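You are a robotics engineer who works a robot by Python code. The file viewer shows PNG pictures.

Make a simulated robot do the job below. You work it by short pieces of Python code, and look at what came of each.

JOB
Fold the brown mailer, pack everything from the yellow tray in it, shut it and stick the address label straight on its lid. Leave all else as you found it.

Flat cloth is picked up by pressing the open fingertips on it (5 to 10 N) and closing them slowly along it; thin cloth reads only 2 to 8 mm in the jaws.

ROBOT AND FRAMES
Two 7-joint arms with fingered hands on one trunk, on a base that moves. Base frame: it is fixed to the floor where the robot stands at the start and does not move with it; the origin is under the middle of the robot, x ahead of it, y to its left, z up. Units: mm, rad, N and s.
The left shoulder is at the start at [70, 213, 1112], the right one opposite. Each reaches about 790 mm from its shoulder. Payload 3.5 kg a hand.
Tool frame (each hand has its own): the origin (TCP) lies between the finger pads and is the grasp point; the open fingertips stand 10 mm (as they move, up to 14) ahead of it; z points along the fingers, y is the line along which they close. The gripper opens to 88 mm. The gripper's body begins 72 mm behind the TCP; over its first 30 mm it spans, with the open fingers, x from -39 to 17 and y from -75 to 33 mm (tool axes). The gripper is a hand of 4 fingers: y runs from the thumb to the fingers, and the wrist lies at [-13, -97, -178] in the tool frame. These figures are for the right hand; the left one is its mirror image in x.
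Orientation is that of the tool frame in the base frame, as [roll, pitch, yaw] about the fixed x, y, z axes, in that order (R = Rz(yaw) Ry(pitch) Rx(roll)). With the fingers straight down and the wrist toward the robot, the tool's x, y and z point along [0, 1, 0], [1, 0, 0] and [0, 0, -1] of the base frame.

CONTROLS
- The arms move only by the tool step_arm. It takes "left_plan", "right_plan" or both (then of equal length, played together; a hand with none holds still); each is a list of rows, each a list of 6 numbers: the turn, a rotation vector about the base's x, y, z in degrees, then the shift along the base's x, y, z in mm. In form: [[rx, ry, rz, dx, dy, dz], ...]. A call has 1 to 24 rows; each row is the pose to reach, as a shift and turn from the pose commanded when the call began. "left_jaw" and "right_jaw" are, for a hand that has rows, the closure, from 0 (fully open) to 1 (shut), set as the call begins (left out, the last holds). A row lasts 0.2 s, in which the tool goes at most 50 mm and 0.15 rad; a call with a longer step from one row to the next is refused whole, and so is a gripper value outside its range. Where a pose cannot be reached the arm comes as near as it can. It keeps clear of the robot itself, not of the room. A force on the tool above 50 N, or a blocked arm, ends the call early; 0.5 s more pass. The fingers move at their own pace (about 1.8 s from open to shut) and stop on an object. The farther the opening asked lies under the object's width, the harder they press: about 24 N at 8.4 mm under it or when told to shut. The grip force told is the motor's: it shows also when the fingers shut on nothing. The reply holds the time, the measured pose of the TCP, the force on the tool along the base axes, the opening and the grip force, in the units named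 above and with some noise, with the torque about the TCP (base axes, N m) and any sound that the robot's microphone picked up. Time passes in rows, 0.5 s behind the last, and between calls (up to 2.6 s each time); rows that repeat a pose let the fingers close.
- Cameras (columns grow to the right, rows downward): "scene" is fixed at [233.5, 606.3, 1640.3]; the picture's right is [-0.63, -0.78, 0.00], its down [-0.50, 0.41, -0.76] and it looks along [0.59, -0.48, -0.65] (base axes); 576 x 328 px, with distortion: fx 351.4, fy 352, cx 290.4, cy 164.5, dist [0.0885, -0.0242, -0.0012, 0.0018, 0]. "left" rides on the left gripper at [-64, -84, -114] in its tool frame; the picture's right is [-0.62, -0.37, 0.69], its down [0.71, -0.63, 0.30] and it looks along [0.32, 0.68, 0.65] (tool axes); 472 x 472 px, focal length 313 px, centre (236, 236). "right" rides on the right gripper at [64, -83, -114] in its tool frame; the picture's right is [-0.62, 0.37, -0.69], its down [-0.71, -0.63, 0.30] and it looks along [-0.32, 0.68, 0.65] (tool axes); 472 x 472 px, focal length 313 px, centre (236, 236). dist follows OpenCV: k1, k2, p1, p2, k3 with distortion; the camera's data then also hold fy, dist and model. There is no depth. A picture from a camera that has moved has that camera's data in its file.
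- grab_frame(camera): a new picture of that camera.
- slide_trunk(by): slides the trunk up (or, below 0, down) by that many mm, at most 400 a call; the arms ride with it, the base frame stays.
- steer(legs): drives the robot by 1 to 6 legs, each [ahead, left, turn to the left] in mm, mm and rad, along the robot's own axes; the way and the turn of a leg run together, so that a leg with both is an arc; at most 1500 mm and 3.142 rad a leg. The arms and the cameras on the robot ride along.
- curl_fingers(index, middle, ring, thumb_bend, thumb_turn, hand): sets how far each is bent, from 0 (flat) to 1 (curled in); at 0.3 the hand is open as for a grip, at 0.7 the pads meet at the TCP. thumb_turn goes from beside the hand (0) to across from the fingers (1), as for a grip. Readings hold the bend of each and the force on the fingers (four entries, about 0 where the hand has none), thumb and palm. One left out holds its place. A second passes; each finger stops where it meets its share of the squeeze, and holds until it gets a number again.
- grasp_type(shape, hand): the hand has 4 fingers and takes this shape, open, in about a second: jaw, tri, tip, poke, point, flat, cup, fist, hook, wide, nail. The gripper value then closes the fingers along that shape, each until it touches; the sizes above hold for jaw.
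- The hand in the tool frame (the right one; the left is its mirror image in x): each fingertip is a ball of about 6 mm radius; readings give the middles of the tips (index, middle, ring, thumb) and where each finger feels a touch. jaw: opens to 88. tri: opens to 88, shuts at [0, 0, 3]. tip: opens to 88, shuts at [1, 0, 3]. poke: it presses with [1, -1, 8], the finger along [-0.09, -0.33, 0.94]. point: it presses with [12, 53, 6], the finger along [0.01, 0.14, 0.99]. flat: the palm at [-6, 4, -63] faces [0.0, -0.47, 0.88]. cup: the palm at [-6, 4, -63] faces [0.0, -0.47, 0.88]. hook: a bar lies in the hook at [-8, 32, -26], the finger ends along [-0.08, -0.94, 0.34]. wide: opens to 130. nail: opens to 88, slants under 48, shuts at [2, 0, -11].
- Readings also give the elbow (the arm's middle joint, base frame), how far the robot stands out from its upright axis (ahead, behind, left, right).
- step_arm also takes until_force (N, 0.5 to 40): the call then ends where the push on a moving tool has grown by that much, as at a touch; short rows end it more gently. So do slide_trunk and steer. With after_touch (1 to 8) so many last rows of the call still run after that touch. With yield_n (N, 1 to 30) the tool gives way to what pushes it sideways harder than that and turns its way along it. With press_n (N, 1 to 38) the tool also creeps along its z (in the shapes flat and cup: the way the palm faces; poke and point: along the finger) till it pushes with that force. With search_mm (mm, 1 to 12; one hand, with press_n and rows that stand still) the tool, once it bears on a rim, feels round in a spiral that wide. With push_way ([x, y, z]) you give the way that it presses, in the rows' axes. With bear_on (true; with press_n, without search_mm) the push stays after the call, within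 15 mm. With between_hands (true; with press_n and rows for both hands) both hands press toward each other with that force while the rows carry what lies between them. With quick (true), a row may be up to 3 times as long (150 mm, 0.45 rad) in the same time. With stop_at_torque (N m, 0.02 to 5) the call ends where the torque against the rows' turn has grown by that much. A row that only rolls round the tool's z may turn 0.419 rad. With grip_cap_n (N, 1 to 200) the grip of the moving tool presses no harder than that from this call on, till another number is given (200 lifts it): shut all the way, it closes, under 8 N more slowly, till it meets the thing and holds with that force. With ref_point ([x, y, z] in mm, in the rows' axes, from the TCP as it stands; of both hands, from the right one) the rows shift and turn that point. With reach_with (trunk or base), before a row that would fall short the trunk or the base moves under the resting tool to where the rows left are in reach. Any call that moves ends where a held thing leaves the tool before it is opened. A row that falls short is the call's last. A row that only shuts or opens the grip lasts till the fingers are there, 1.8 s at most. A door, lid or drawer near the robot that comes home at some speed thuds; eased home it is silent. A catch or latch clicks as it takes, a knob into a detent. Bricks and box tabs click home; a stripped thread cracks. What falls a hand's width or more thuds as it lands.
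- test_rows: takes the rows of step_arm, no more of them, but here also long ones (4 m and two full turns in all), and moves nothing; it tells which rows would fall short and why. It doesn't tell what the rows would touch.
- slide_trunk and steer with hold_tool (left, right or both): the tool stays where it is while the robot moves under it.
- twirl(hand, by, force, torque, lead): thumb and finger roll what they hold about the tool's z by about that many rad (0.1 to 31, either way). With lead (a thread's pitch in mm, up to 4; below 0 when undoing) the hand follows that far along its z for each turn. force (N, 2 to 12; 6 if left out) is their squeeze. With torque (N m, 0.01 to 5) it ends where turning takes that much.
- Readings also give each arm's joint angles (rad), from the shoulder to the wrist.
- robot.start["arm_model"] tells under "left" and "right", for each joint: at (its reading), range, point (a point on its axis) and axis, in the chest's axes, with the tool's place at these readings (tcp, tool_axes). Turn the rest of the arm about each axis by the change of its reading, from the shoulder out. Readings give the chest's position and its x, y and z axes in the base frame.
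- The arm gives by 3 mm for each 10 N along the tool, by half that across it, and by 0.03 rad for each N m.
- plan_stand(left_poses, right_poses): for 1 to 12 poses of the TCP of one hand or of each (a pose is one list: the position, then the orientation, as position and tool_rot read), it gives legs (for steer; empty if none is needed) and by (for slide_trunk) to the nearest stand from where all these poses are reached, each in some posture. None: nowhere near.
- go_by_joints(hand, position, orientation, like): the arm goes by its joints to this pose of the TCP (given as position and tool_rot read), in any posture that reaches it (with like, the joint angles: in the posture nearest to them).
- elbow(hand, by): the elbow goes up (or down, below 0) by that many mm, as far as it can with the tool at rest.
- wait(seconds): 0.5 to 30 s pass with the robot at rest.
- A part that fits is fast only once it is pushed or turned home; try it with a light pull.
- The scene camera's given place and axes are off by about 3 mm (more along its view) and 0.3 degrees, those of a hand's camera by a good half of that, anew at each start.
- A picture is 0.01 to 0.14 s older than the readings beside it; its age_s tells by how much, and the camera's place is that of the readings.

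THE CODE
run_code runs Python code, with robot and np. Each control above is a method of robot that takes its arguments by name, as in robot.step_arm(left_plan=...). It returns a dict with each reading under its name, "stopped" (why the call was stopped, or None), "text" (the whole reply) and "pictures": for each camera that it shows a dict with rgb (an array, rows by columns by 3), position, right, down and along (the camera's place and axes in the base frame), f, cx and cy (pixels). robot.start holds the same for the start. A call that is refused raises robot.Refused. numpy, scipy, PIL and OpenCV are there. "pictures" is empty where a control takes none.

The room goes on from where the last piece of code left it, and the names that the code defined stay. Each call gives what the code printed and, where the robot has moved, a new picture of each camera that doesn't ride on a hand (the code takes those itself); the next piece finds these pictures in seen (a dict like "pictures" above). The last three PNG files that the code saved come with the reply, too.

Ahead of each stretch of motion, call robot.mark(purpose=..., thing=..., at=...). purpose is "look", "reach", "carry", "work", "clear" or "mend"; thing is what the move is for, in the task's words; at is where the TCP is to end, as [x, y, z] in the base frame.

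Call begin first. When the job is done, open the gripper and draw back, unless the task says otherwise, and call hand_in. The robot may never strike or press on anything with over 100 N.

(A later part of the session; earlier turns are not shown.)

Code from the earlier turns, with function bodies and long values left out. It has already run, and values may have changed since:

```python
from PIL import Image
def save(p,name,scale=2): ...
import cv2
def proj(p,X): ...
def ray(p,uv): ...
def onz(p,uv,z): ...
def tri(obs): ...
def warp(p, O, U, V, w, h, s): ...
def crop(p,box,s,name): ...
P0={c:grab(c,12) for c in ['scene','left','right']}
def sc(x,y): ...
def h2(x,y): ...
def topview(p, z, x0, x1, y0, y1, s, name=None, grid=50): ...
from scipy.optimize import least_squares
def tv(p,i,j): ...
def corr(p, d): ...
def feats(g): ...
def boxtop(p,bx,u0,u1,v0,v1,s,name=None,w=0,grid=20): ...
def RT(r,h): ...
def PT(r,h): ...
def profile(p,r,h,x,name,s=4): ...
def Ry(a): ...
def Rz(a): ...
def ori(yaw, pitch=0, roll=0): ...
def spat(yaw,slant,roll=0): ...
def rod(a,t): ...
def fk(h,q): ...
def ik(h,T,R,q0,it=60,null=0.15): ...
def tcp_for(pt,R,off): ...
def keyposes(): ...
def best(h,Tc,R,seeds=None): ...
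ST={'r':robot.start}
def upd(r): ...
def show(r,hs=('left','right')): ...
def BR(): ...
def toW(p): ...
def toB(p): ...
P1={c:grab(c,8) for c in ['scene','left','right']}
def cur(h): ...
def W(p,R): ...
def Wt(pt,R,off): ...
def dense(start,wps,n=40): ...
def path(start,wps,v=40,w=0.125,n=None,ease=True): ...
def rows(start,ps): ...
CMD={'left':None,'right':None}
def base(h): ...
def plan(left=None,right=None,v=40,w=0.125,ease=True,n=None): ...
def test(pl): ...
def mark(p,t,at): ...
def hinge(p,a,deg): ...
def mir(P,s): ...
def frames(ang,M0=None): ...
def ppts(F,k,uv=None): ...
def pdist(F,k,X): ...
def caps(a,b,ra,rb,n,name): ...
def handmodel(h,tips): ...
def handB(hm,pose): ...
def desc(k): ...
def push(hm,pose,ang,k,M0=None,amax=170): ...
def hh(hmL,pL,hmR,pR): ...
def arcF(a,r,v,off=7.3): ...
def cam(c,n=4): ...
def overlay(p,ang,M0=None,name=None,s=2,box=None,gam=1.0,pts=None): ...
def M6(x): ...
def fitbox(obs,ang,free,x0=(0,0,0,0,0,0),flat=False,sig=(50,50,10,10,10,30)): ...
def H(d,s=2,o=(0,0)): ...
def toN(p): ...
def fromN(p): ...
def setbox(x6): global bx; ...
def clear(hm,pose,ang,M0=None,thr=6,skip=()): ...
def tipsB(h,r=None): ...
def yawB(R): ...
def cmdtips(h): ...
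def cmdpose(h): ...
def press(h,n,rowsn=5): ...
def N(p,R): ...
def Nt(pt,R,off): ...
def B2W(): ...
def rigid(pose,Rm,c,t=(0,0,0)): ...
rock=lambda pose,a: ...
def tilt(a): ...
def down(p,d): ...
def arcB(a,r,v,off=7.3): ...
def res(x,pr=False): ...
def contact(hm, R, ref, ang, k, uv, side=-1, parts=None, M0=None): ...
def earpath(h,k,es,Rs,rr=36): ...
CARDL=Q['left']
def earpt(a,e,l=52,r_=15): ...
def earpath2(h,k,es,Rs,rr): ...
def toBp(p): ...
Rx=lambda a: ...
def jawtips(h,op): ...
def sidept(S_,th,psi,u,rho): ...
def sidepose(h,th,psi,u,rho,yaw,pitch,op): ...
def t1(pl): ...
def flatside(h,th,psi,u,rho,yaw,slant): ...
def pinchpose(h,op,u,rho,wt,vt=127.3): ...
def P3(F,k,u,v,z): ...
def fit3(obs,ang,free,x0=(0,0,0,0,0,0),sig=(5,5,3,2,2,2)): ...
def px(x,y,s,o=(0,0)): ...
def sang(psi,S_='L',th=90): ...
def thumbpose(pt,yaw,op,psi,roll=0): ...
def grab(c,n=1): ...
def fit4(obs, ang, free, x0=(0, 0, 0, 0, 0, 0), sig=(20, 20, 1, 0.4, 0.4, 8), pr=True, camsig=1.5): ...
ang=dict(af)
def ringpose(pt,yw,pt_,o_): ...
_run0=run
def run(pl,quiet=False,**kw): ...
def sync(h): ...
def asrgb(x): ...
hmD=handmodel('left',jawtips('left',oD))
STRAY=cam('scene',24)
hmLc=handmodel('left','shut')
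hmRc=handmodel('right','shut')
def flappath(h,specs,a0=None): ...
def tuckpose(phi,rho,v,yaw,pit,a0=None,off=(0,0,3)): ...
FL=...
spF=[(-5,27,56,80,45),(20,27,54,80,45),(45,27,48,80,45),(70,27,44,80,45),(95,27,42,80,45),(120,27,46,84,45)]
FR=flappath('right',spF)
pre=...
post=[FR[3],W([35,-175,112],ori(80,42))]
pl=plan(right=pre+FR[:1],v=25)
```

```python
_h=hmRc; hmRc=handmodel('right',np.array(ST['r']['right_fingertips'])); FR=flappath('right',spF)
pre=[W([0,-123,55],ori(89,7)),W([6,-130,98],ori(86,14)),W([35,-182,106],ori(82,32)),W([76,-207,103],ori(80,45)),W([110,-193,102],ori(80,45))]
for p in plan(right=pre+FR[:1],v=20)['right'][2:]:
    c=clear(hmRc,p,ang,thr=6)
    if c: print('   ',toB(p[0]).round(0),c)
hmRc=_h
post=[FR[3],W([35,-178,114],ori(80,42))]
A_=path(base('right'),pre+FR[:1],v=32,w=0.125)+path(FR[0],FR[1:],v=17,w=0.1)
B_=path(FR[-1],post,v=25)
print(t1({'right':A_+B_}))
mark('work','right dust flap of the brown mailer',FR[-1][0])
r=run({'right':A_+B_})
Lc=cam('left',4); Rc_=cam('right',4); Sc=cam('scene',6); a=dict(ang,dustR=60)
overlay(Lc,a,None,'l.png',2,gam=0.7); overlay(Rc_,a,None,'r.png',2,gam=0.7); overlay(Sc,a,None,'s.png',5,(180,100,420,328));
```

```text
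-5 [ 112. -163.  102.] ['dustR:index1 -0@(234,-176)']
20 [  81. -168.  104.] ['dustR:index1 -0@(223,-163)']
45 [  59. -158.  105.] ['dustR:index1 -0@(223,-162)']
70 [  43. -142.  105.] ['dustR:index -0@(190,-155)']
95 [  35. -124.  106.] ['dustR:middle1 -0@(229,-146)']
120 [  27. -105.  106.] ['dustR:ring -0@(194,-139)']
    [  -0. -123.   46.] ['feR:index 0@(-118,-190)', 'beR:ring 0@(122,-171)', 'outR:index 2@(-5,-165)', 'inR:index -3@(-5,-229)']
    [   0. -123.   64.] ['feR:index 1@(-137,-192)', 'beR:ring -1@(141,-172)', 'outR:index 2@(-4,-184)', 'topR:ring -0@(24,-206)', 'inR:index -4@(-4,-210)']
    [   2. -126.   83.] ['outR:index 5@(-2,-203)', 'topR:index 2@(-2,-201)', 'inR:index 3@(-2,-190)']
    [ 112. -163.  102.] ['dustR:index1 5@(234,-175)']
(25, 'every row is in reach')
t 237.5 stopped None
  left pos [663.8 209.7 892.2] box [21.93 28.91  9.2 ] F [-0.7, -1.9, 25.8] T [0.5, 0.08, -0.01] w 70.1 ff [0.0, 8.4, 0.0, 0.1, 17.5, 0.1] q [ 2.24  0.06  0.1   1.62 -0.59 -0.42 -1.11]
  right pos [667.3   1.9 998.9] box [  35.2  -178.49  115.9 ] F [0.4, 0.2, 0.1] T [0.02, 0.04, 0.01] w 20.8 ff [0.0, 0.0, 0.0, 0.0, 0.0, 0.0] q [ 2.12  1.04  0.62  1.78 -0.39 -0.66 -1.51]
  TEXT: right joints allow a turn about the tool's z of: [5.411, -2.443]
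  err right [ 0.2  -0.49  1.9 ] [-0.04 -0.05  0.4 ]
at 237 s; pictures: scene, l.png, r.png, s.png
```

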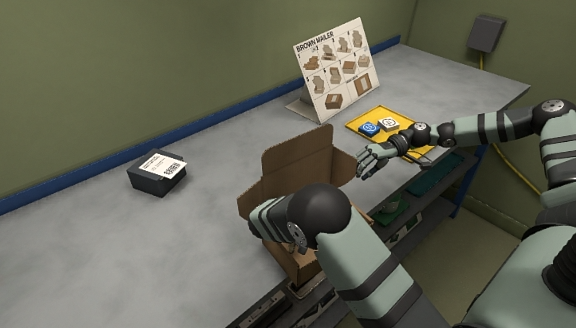

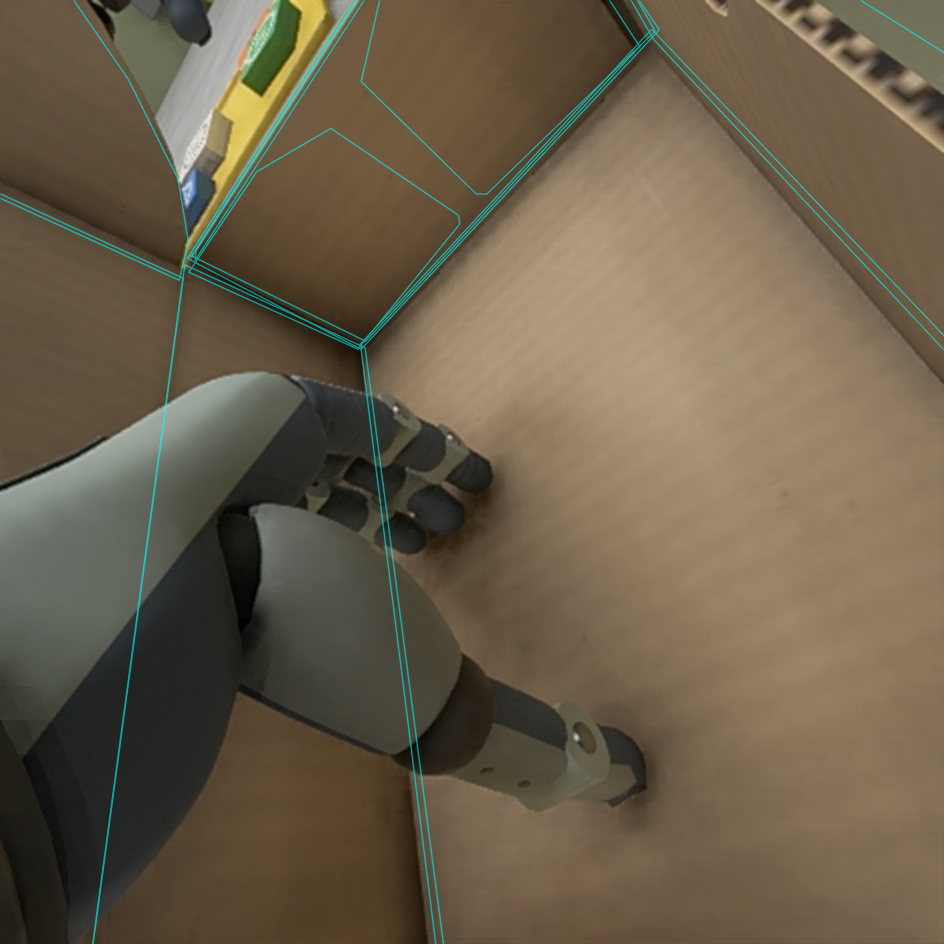

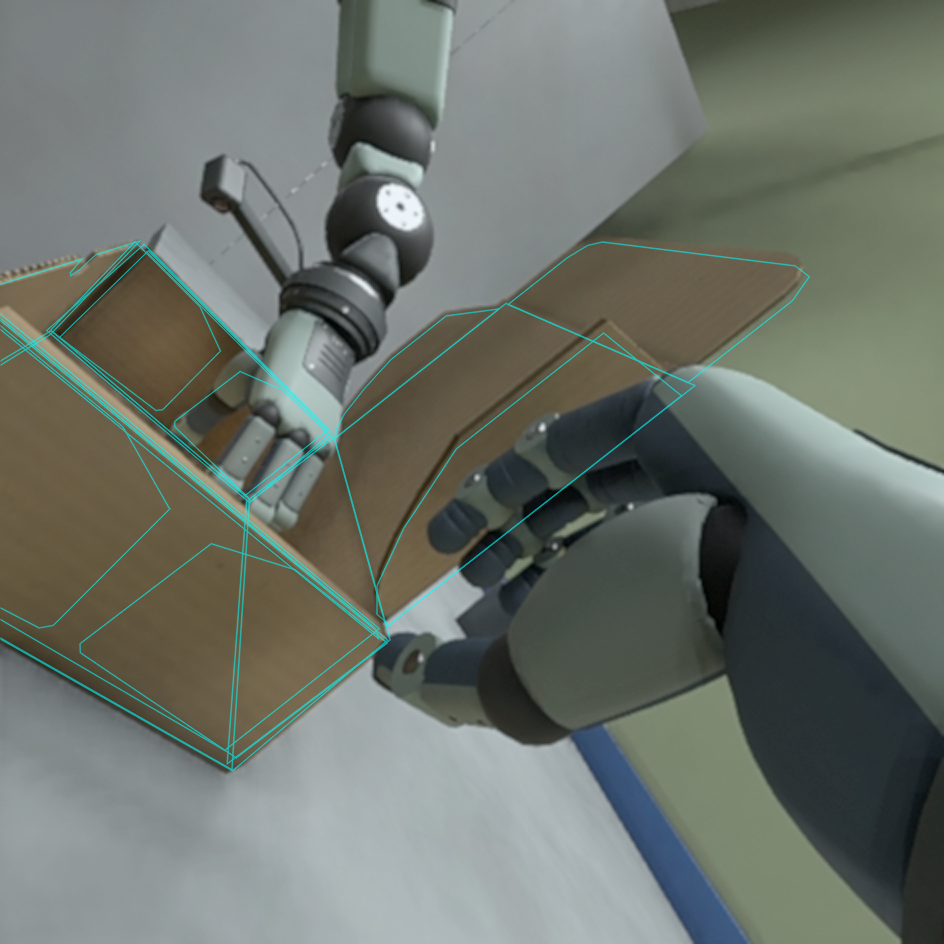

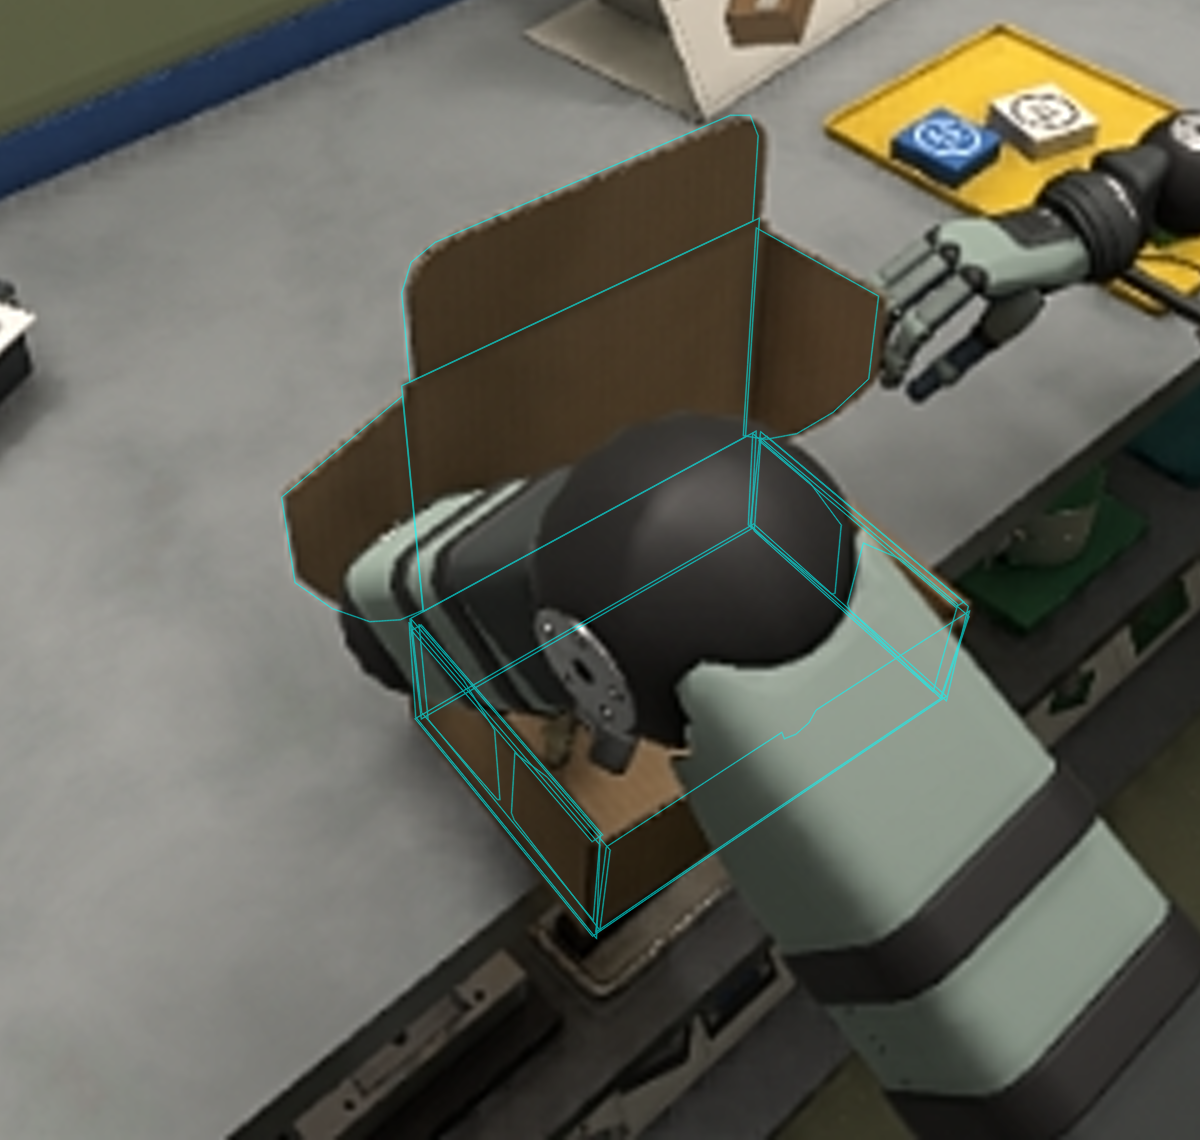

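```python
ang['dustR']=62
TO=(340,100); ZT=882.5
def cub(x,z0=ZT):
    c,s=np.cos(x[2]),np.sin(x[2]); P_=np.array([[1,1],[1,-1],[-1,-1],[-1,1]])*[x[3]/2,x[4]/2]
    Q=x[:2]+P_@np.array([[c,s],[-s,c]]); return np.r_[np.c_[Q,np.full(4,z0+x[5])],np.c_[Q,np.full(4,z0)]]
# corner order: far-left, far-right, near-right, near-left (top 0-3, bottom 4-7)
IT={'blue':{0:(182,285),1:(283,213),2:(400,270),3:(312,345),4:(185,318),7:(310,378),6:(400,303)},
    'white':{0:(378,207),1:(505,165),2:(597,248),3:(468,290),4:(380,240),7:(466,322),6:(592,283)},
    'green':{0:(618,368),1:(757,325),2:(864,415),3:(722,462),4:(613,405),7:(717,497),6:(855,452)},
    'orange':{0:(716,282),1:(768,236),2:(917,295),3:(865,345),4:(714,298),7:(860,360),6:(910,315)}}
ITEM={}
def fitcub(obs,x0,z0=ZT,prior=None):
    def rs(x):
        C=cub(x,z0); r=[]
        for p,ob,w_ in obs:
            for i,uv in ob.items(): r+=list((proj(p,C[i:i+1])[0]-uv)*w_)
        return np.array(r)
    o=least_squares(rs,x0,loss='soft_l1'); return o.x,np.sqrt(np.mean(rs(o.x)**2))
for k,ob in IT.items():
    ob={i:px(*uv,10,TO) for i,uv in ob.items()}; c=np.mean([onz(STRAY,ob[i],ZT+20) for i in range(4)],0)
    x,e=fitcub([(STRAY,ob,1)],np.r_[c[:2],0,60,60,20]); ITEM[k]=x; print(k,x[:2].round(1),'yaw',np.degrees(x[2]).round(1),x[3:].round(1),'rms',e.round(2))
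print('tray',[onz(STRAY,px(*uv,10,TO),890).round(0) for uv in [(45,250),(400,45),(1078,365),(720,625)]])
def drawc(p,xs,name,s=2,box=None,gam=1,z0=ZT):
    im=overlay(p,None,None,None,s,None,gam)
    for x in xs:
        C=cub(x,z0)
        if ((C-p['position'])@p['along']).min()<20: continue
        uv=(proj(p,C)+.5)*s-.5
        for i,j in [(0,1),(1,2),(2,3),(3,0),(4,5),(5,6),(6,7),(7,4),(0,4),(1,5),(2,6),(3,7)]: cv2.line(im,tuple((uv[i]*16).astype(int)),tuple((uv[j]*16).astype(int)),(255,0,255),1,cv2.LINE_AA,4)
    if box: im=im[box[1]*s:box[3]*s,box[0]*s:box[2]*s]
    Image.fromarray(im).save(name)
drawc(Lc,ITEM.values(),'l.png',8,(70,0,180,130)); drawc(P1['right'],ITEM.values(),'r.png',2)
```

```text
blue [ 894.2 -314.1] yaw 8.9 [54.2 63.1 14.7] rms 0.28
white [ 870.8 -394.5] yaw -14.7 [58.  57.1 15.3] rms 0.35
green [ 747.2 -379. ] yaw -14.9 [57.9 59.9 15.9] rms 0.23
orange [ 775.3 -464.8] yaw 8.5 [58.1 39.8  7.7] rms 0.12
tray [array([ 973., -264.,  890.]), array([ 987., -484.,  890.]), array([ 689., -496.,  890.]), array([ 678., -277.,  890.])]
at 237 s; pictures: l.png, r.png
```

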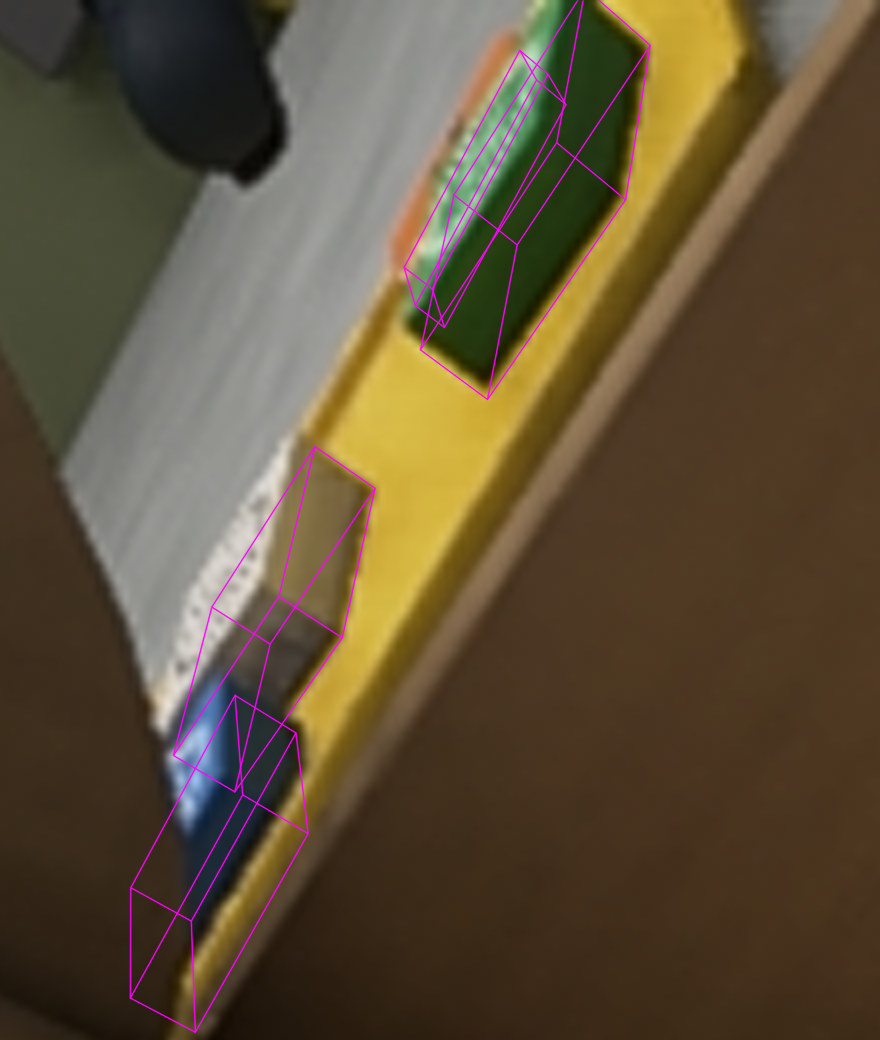

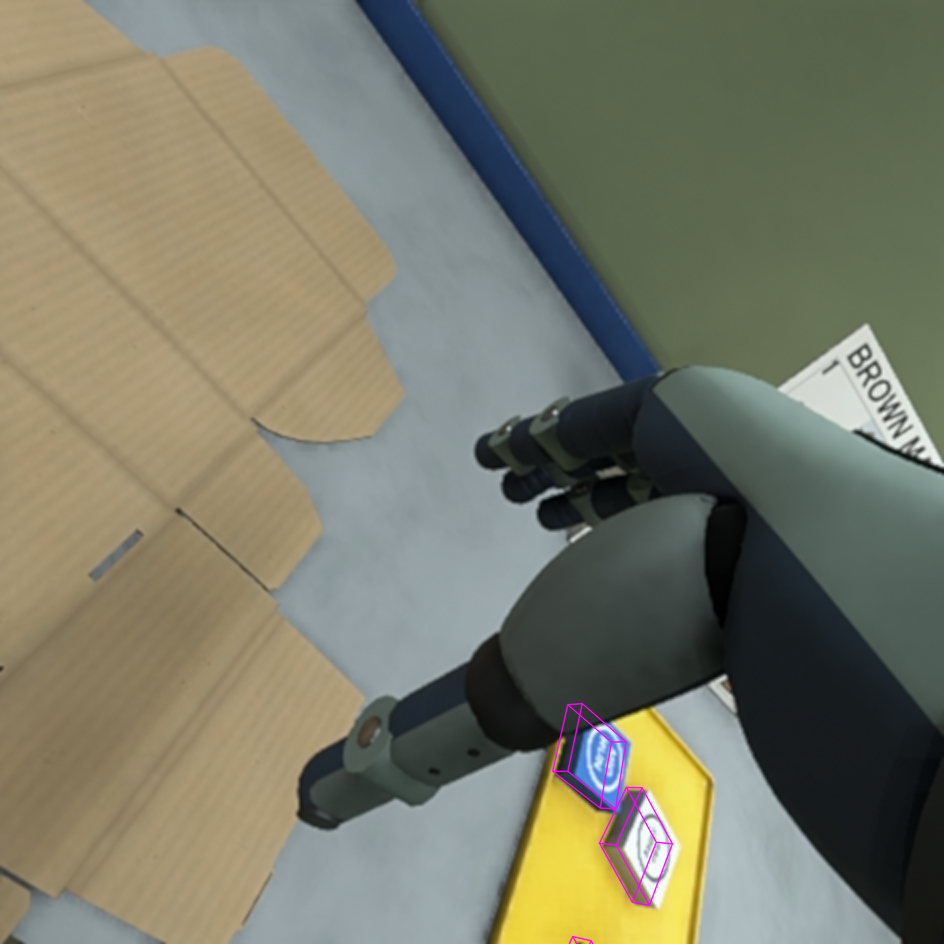

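```python
def fitcub(obs,x0,z0=ZT,hp=None):
    def rs(x):
        C=cub(x,z0); r=[]
        for p,ob,w_ in obs:
            for i,uv in ob.items(): r+=list((proj(p,C[i:i+1])[0]-uv)*w_)
        if hp: r.append((x[5]-hp)*2)
        return np.array(r)
    o=least_squares(rs,x0,loss='soft_l1'); return o.x,np.sqrt(np.mean(rs(o.x)**2))
for k,ob in IT.items():
    ob={i:px(*uv,10,TO) for i,uv in ob.items() if i<4}
    x,e=fitcub([(STRAY,ob,1)],ITEM[k],hp=20.5 if k!='orange' else 11); ITEM[k]=x; print(k,x[:2].round(1),'yaw',np.degrees(x[2]).round(1),x[3:].round(1),'rms',e.round(2))
hd=ST['r']['robot x, y, heading'][2]; drv=85*np.array([np.cos(hd),np.sin(hd),0])
g=ITEM['green']; hov=(np.r_[g[:2],ZT+105]-drv+[-10,0,0],ori(np.degrees(g[2]),0))
sync('left'); b=CMD['left']
pl=plan(right=[(toW([0,-290,135]),BR()@ori(50,25)),hov],left=[(b[0]+[0,0,7],b[1])],v=40,w=0.13); print(t1(pl))
mark('reach','green box in the yellow tray',hov[0]+drv)
r=run(pl,right_jaw=0.0)
```

```text
blue [ 889.8 -306.5] yaw 8.5 [53.6 63.4 20.5] rms 0.23
white [ 867.1 -387.3] yaw -14.7 [58.  58.1 20.5] rms 0.29
green [ 744.6 -372.7] yaw -15.2 [57.7 60.3 20.5] rms 0.19
orange [ 773. -460.] yaw 8.9 [58.1 41.  11. ] rms 0.07
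sync left meas-cmd [ 4.  -4.3 13.3]
(15, 'every row is in reach')
t 241.6 stopped None
  left pos [662.4 213.4 892. ] box [20.35 32.54  9.  ] F [-0.9, -0.3, 12.9] T [0.27, 0.09, -0.02] w 71.2 ff [0.0, 3.4, 0.0, 0.0, 9.3, 0.0] q [ 2.25  0.07  0.1   1.62 -0.59 -0.43 -1.11]
  right pos [ 649.  -379.1  986.5] box [  34.85 -559.93  103.5 ] F [-0.5, 0.3, -0.8] T [0.0, 0.01, -0.02] w 86.0 ff [0.0, 0.1, 0.1, 0.0, 0.0, 0.1] q [ 2.54  1.46  0.96  1.6   1.33  0.16 -1.17]
  TEXT: left joints allow a turn about the tool's z of: [2.793, -1.571] | right joints allow a turn about the tool's z of: [1.92, -2.094]
  err left [ 2.45 -0.72  6.15] [ 0.49 -0.19 -0.04]
  err right [-0.64 -1.58 -1.  ] [ 0.26  0.08 -0.06]
at 242 s; pictures: scene
```

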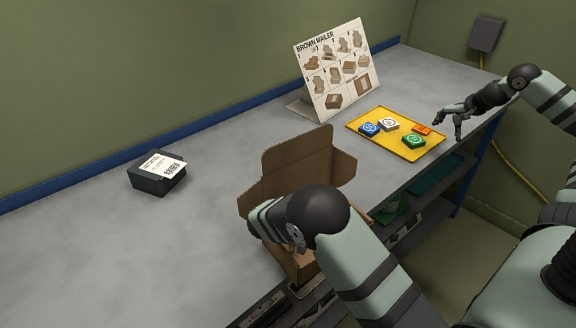

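```python
import inspect
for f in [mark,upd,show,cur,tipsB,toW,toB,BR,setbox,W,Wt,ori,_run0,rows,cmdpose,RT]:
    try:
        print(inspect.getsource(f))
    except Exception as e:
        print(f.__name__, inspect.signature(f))
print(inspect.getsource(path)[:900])
s0=cam('scene'); overlay(s0,None,None,'a.png',2)
```

```text
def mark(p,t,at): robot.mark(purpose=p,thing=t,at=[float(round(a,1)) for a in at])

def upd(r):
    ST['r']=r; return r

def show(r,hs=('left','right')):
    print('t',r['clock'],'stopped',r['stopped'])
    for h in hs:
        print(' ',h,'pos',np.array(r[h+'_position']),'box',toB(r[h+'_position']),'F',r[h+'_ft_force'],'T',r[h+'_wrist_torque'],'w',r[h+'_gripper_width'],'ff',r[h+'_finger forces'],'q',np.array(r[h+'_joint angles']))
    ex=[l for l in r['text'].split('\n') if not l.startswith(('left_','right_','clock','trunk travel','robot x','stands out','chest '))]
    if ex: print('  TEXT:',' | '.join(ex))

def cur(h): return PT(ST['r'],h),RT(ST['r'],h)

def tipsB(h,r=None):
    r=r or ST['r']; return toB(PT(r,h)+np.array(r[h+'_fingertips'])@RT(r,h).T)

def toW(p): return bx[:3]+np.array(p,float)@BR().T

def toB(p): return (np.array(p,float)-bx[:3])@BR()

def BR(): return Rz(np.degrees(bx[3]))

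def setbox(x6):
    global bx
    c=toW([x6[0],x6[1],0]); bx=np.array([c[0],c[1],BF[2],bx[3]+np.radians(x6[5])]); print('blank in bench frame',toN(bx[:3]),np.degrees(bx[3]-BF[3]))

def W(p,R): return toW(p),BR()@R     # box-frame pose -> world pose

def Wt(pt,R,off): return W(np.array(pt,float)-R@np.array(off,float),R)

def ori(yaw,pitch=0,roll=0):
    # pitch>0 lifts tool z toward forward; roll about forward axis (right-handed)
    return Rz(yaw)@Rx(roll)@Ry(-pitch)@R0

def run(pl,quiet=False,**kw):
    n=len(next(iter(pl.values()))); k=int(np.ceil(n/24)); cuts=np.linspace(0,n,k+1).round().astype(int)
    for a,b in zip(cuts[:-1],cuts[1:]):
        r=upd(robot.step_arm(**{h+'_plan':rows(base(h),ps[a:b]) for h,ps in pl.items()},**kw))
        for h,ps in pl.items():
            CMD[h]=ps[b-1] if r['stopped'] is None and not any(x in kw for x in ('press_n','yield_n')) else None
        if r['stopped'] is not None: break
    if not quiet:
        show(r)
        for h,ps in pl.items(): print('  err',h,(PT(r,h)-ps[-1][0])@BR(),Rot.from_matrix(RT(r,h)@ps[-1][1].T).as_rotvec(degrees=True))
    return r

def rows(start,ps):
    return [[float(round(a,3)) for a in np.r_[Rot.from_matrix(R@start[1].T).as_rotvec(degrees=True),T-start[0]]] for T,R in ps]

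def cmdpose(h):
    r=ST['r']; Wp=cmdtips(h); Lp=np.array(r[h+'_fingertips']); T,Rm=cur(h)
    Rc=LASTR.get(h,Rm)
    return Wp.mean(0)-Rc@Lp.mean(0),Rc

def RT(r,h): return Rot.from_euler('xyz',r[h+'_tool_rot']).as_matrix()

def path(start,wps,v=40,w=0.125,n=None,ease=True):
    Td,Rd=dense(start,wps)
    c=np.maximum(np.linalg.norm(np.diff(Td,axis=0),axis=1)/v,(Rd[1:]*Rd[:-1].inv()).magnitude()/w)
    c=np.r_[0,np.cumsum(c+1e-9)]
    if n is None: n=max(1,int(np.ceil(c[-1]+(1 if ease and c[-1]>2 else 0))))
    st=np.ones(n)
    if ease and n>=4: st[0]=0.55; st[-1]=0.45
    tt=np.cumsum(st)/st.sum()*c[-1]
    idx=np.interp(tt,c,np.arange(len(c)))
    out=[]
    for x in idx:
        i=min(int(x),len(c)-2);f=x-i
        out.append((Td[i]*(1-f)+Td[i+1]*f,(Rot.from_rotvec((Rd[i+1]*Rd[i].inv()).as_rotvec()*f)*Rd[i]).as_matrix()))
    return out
at 242 s; pictures: a.png
```

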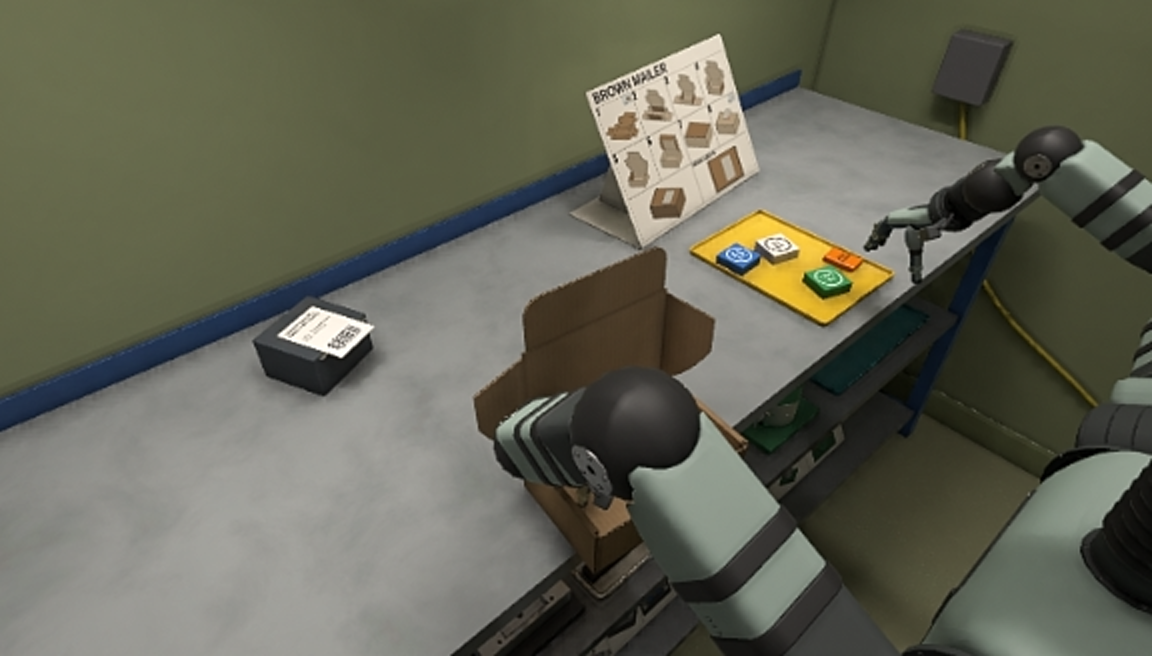

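```python
print(type(CARDL), CARDL.keys() if isinstance(CARDL,dict) else getattr(CARDL,'shape',None))
overlay(CARDL,None,None,'a.png',2)
overlay(P0['right'],None,None,'b.png',2)
overlay(cam('scene',8),None,None,'c.png',9,(285,10,390,125))
```

```text
<class 'dict'> dict_keys(['position', 'right', 'down', 'along', 'f', 'cx', 'cy', 'age_s', 'rgb', 'flt'])
at 242 s; pictures: a.png, b.png, c.png
```

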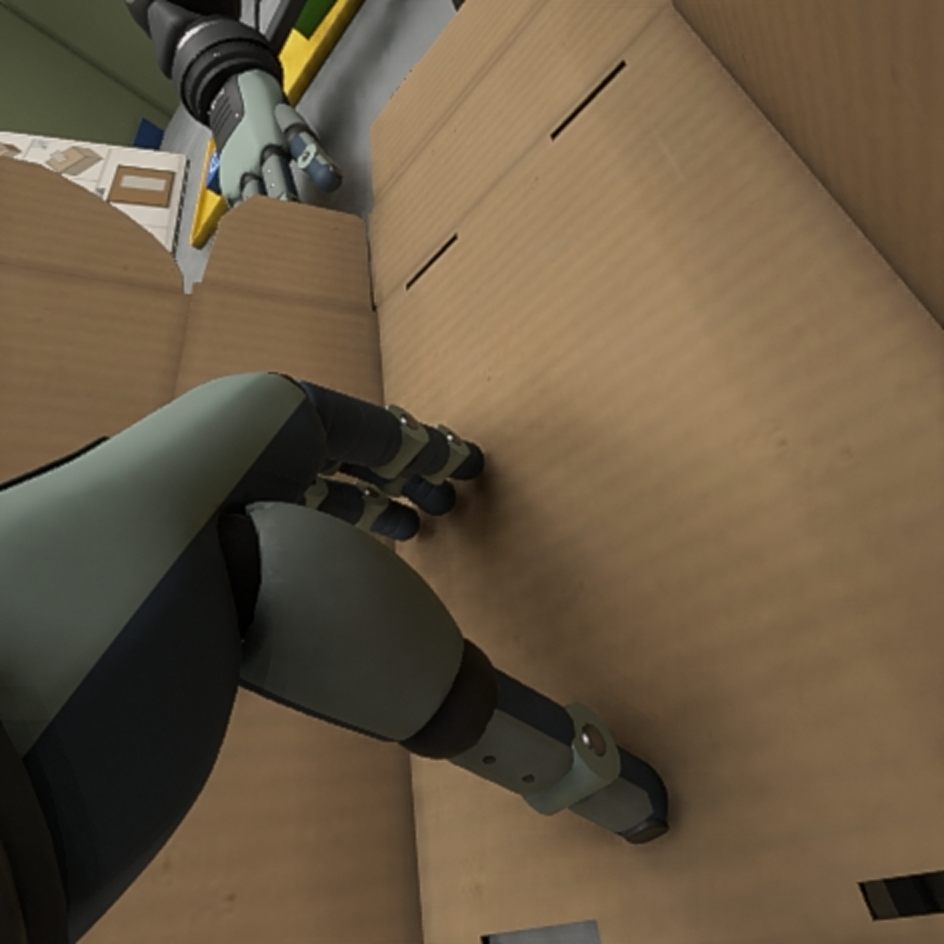

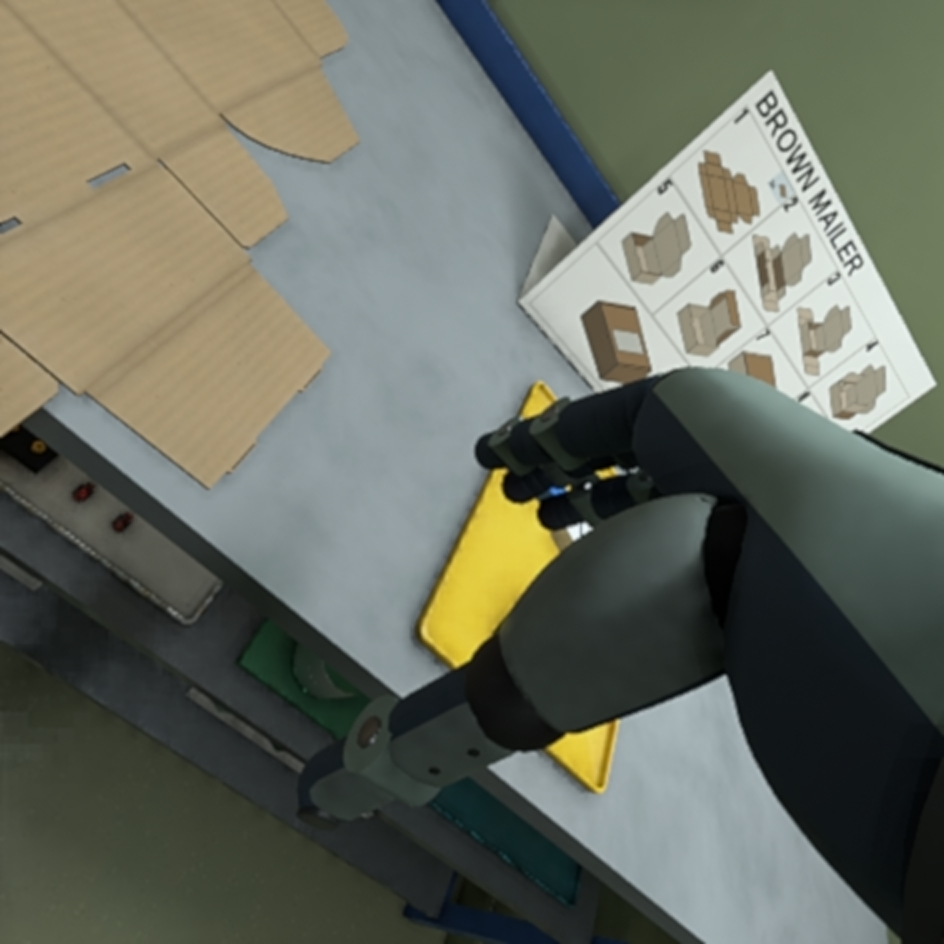

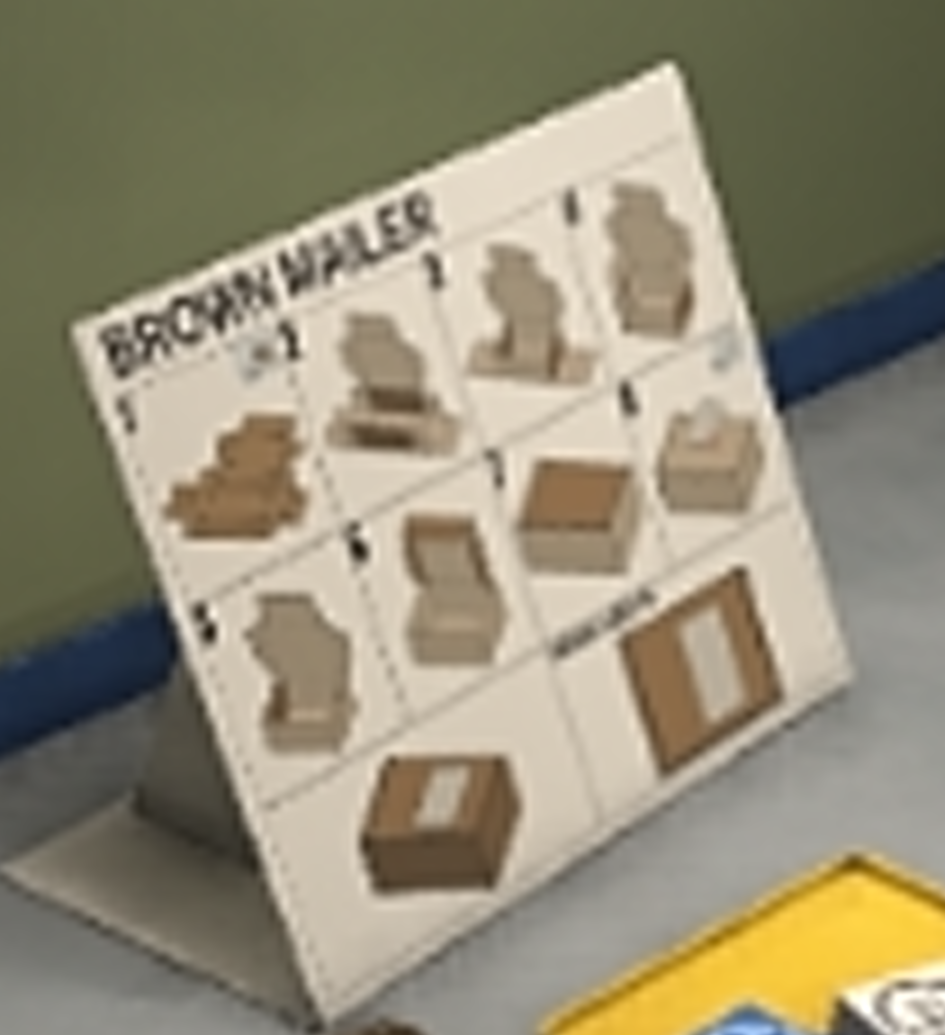

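```python
d85=np.array([np.cos(0.057),np.sin(0.057),0])*85
mark('carry','brown mailer',cur('left')[0]+d85)
r=upd(robot.steer(legs=[[85,0,0]]))
show(r); print(r['robot x, y, heading'], tipsB('left').round(1))
CMD['left']=None; CMD['right']=None
S1=cam('scene'); L1=cam('left'); R1=cam('right')
overlay(S1,None,None,'a.png',2); overlay(L1,None,None,'b.png',2); overlay(R1,None,None,'c.png',2)
```

```text
t 243.2 stopped None
  left pos [745.2 218.4 891.3] box [102.83  41.43   8.3 ] F [-0.8, 0.2, 11.3] T [0.18, 0.05, 0.03] w 69.9 ff [0.0, 4.8, 0.0, 0.0, 7.2, 0.0] q [ 2.25  0.07  0.1   1.62 -0.59 -0.43 -1.11]
  right pos [ 733.1 -372.1  987.2] box [ 118.52 -548.98  104.2 ] F [-0.9, -0.5, 0.4] T [-0.02, 0.02, 0.0] w 86.0 ff [0.0, 0.1, 0.0, 0.0, 0.0, 0.1] q [ 2.54  1.46  0.96  1.59  1.33  0.16 -1.17]
[241.8, 130.5, 0.064] [[109.6   0.4   6. ]
 [123.    3.4   6.6]
 [135.2   6.8   9.5]
 [ 90.3  84.5   5.3]]
at 243 s; pictures: scene, a.png, b.png, c.png
```

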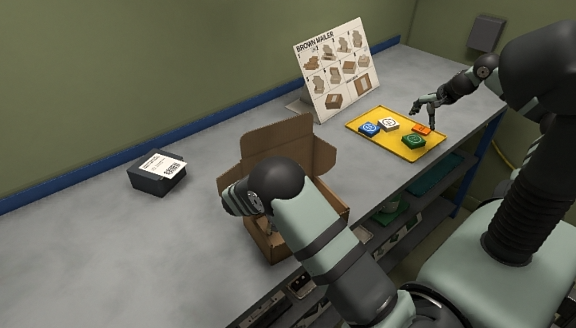

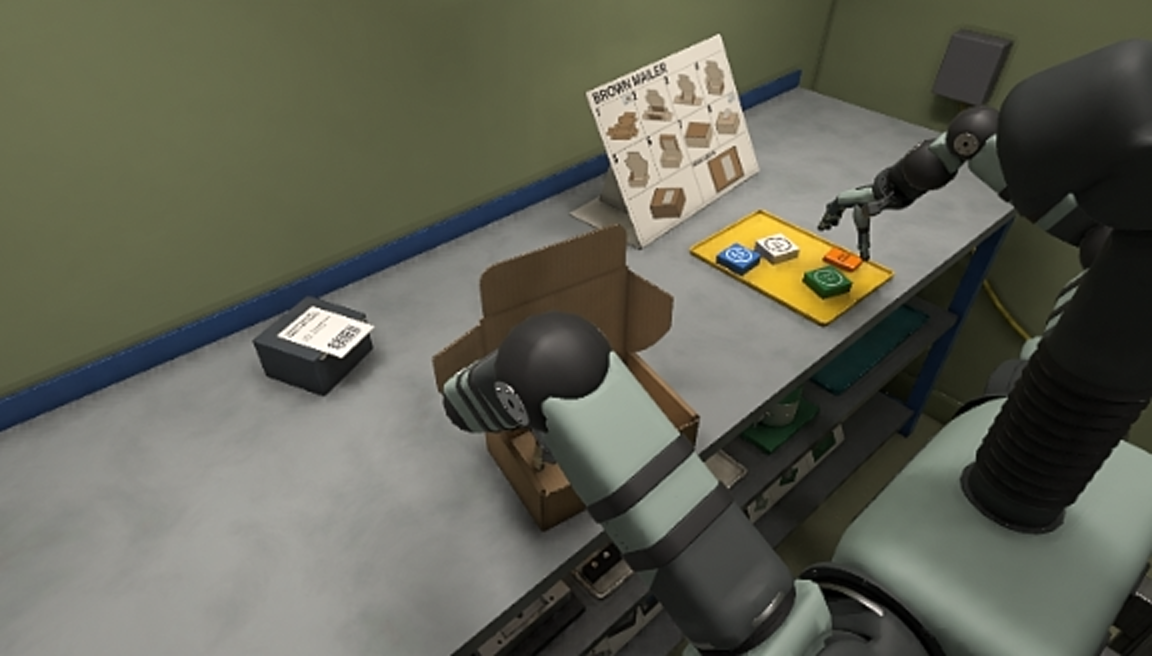

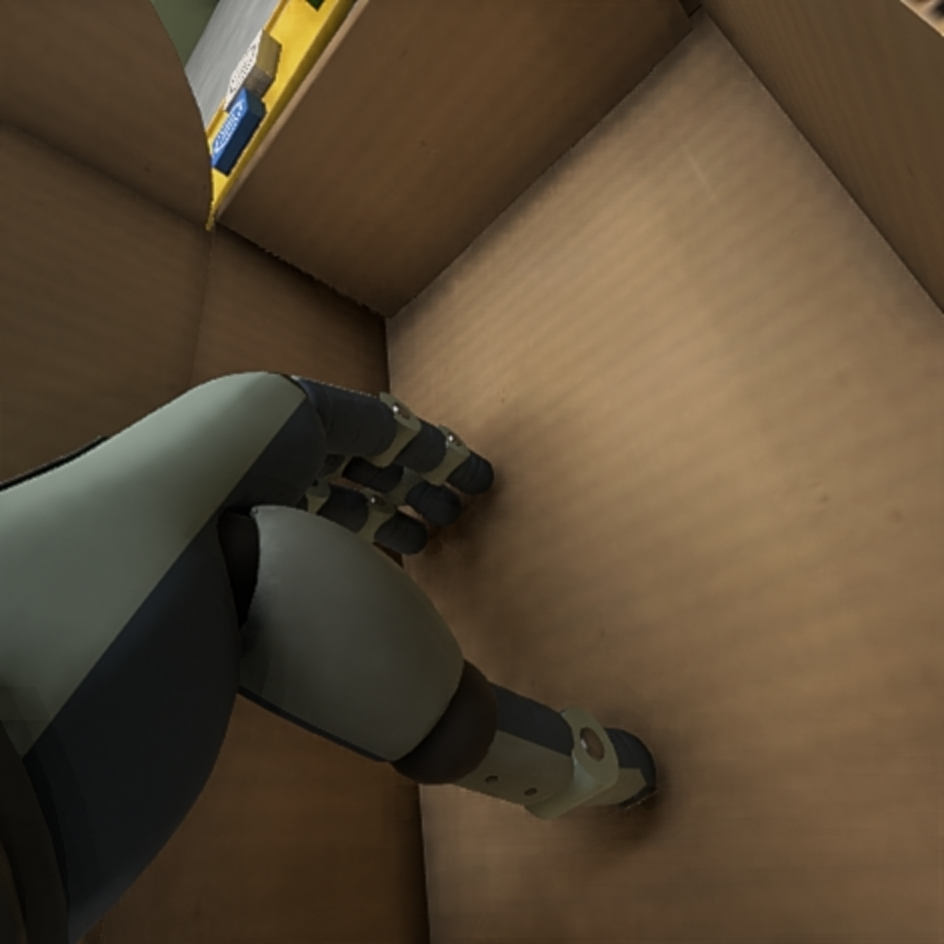

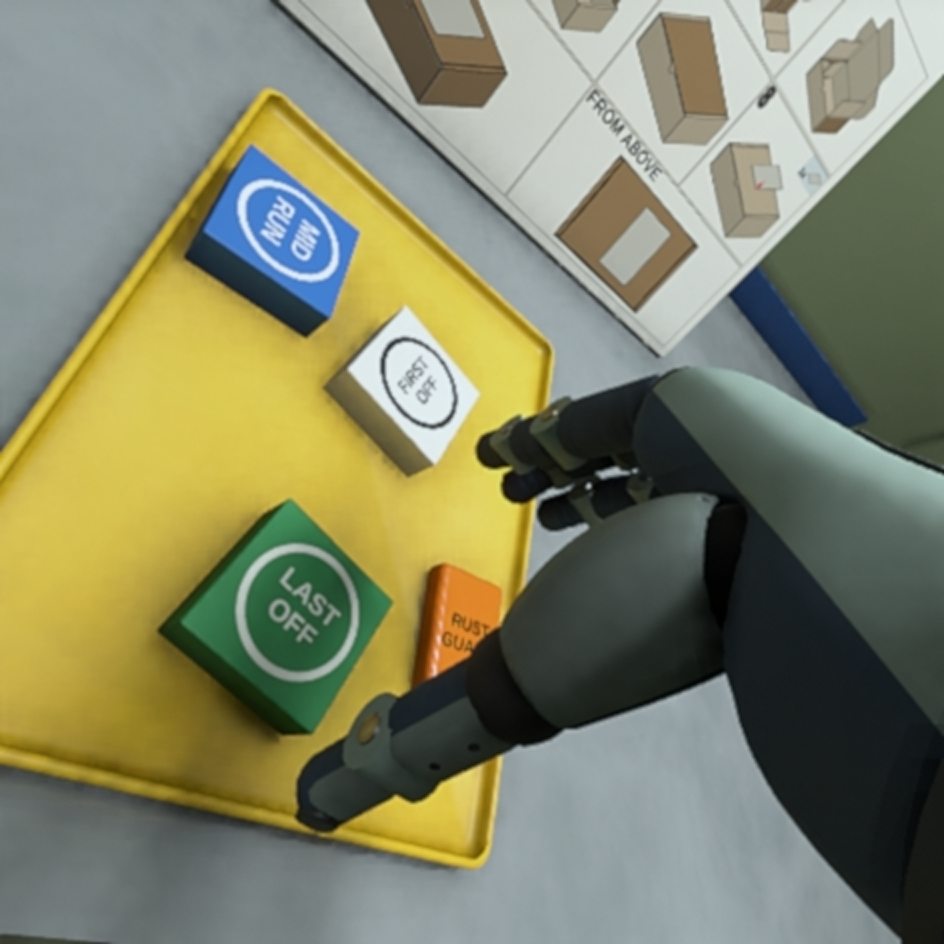

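```python
R1=cam('right',10)
overlay(R1,None,None,'a.png',5,(240,0,470,190))
drawc(R1,[ITEM[k] for k in ITEM],'b.png',3,(40,40,290,400))
M=M6([81,8,0,0,0,0.3]); overlay(L1,ang,M,'c.png',2)
```

```text
at 243 s; pictures: a.png, b.png, c.png
```

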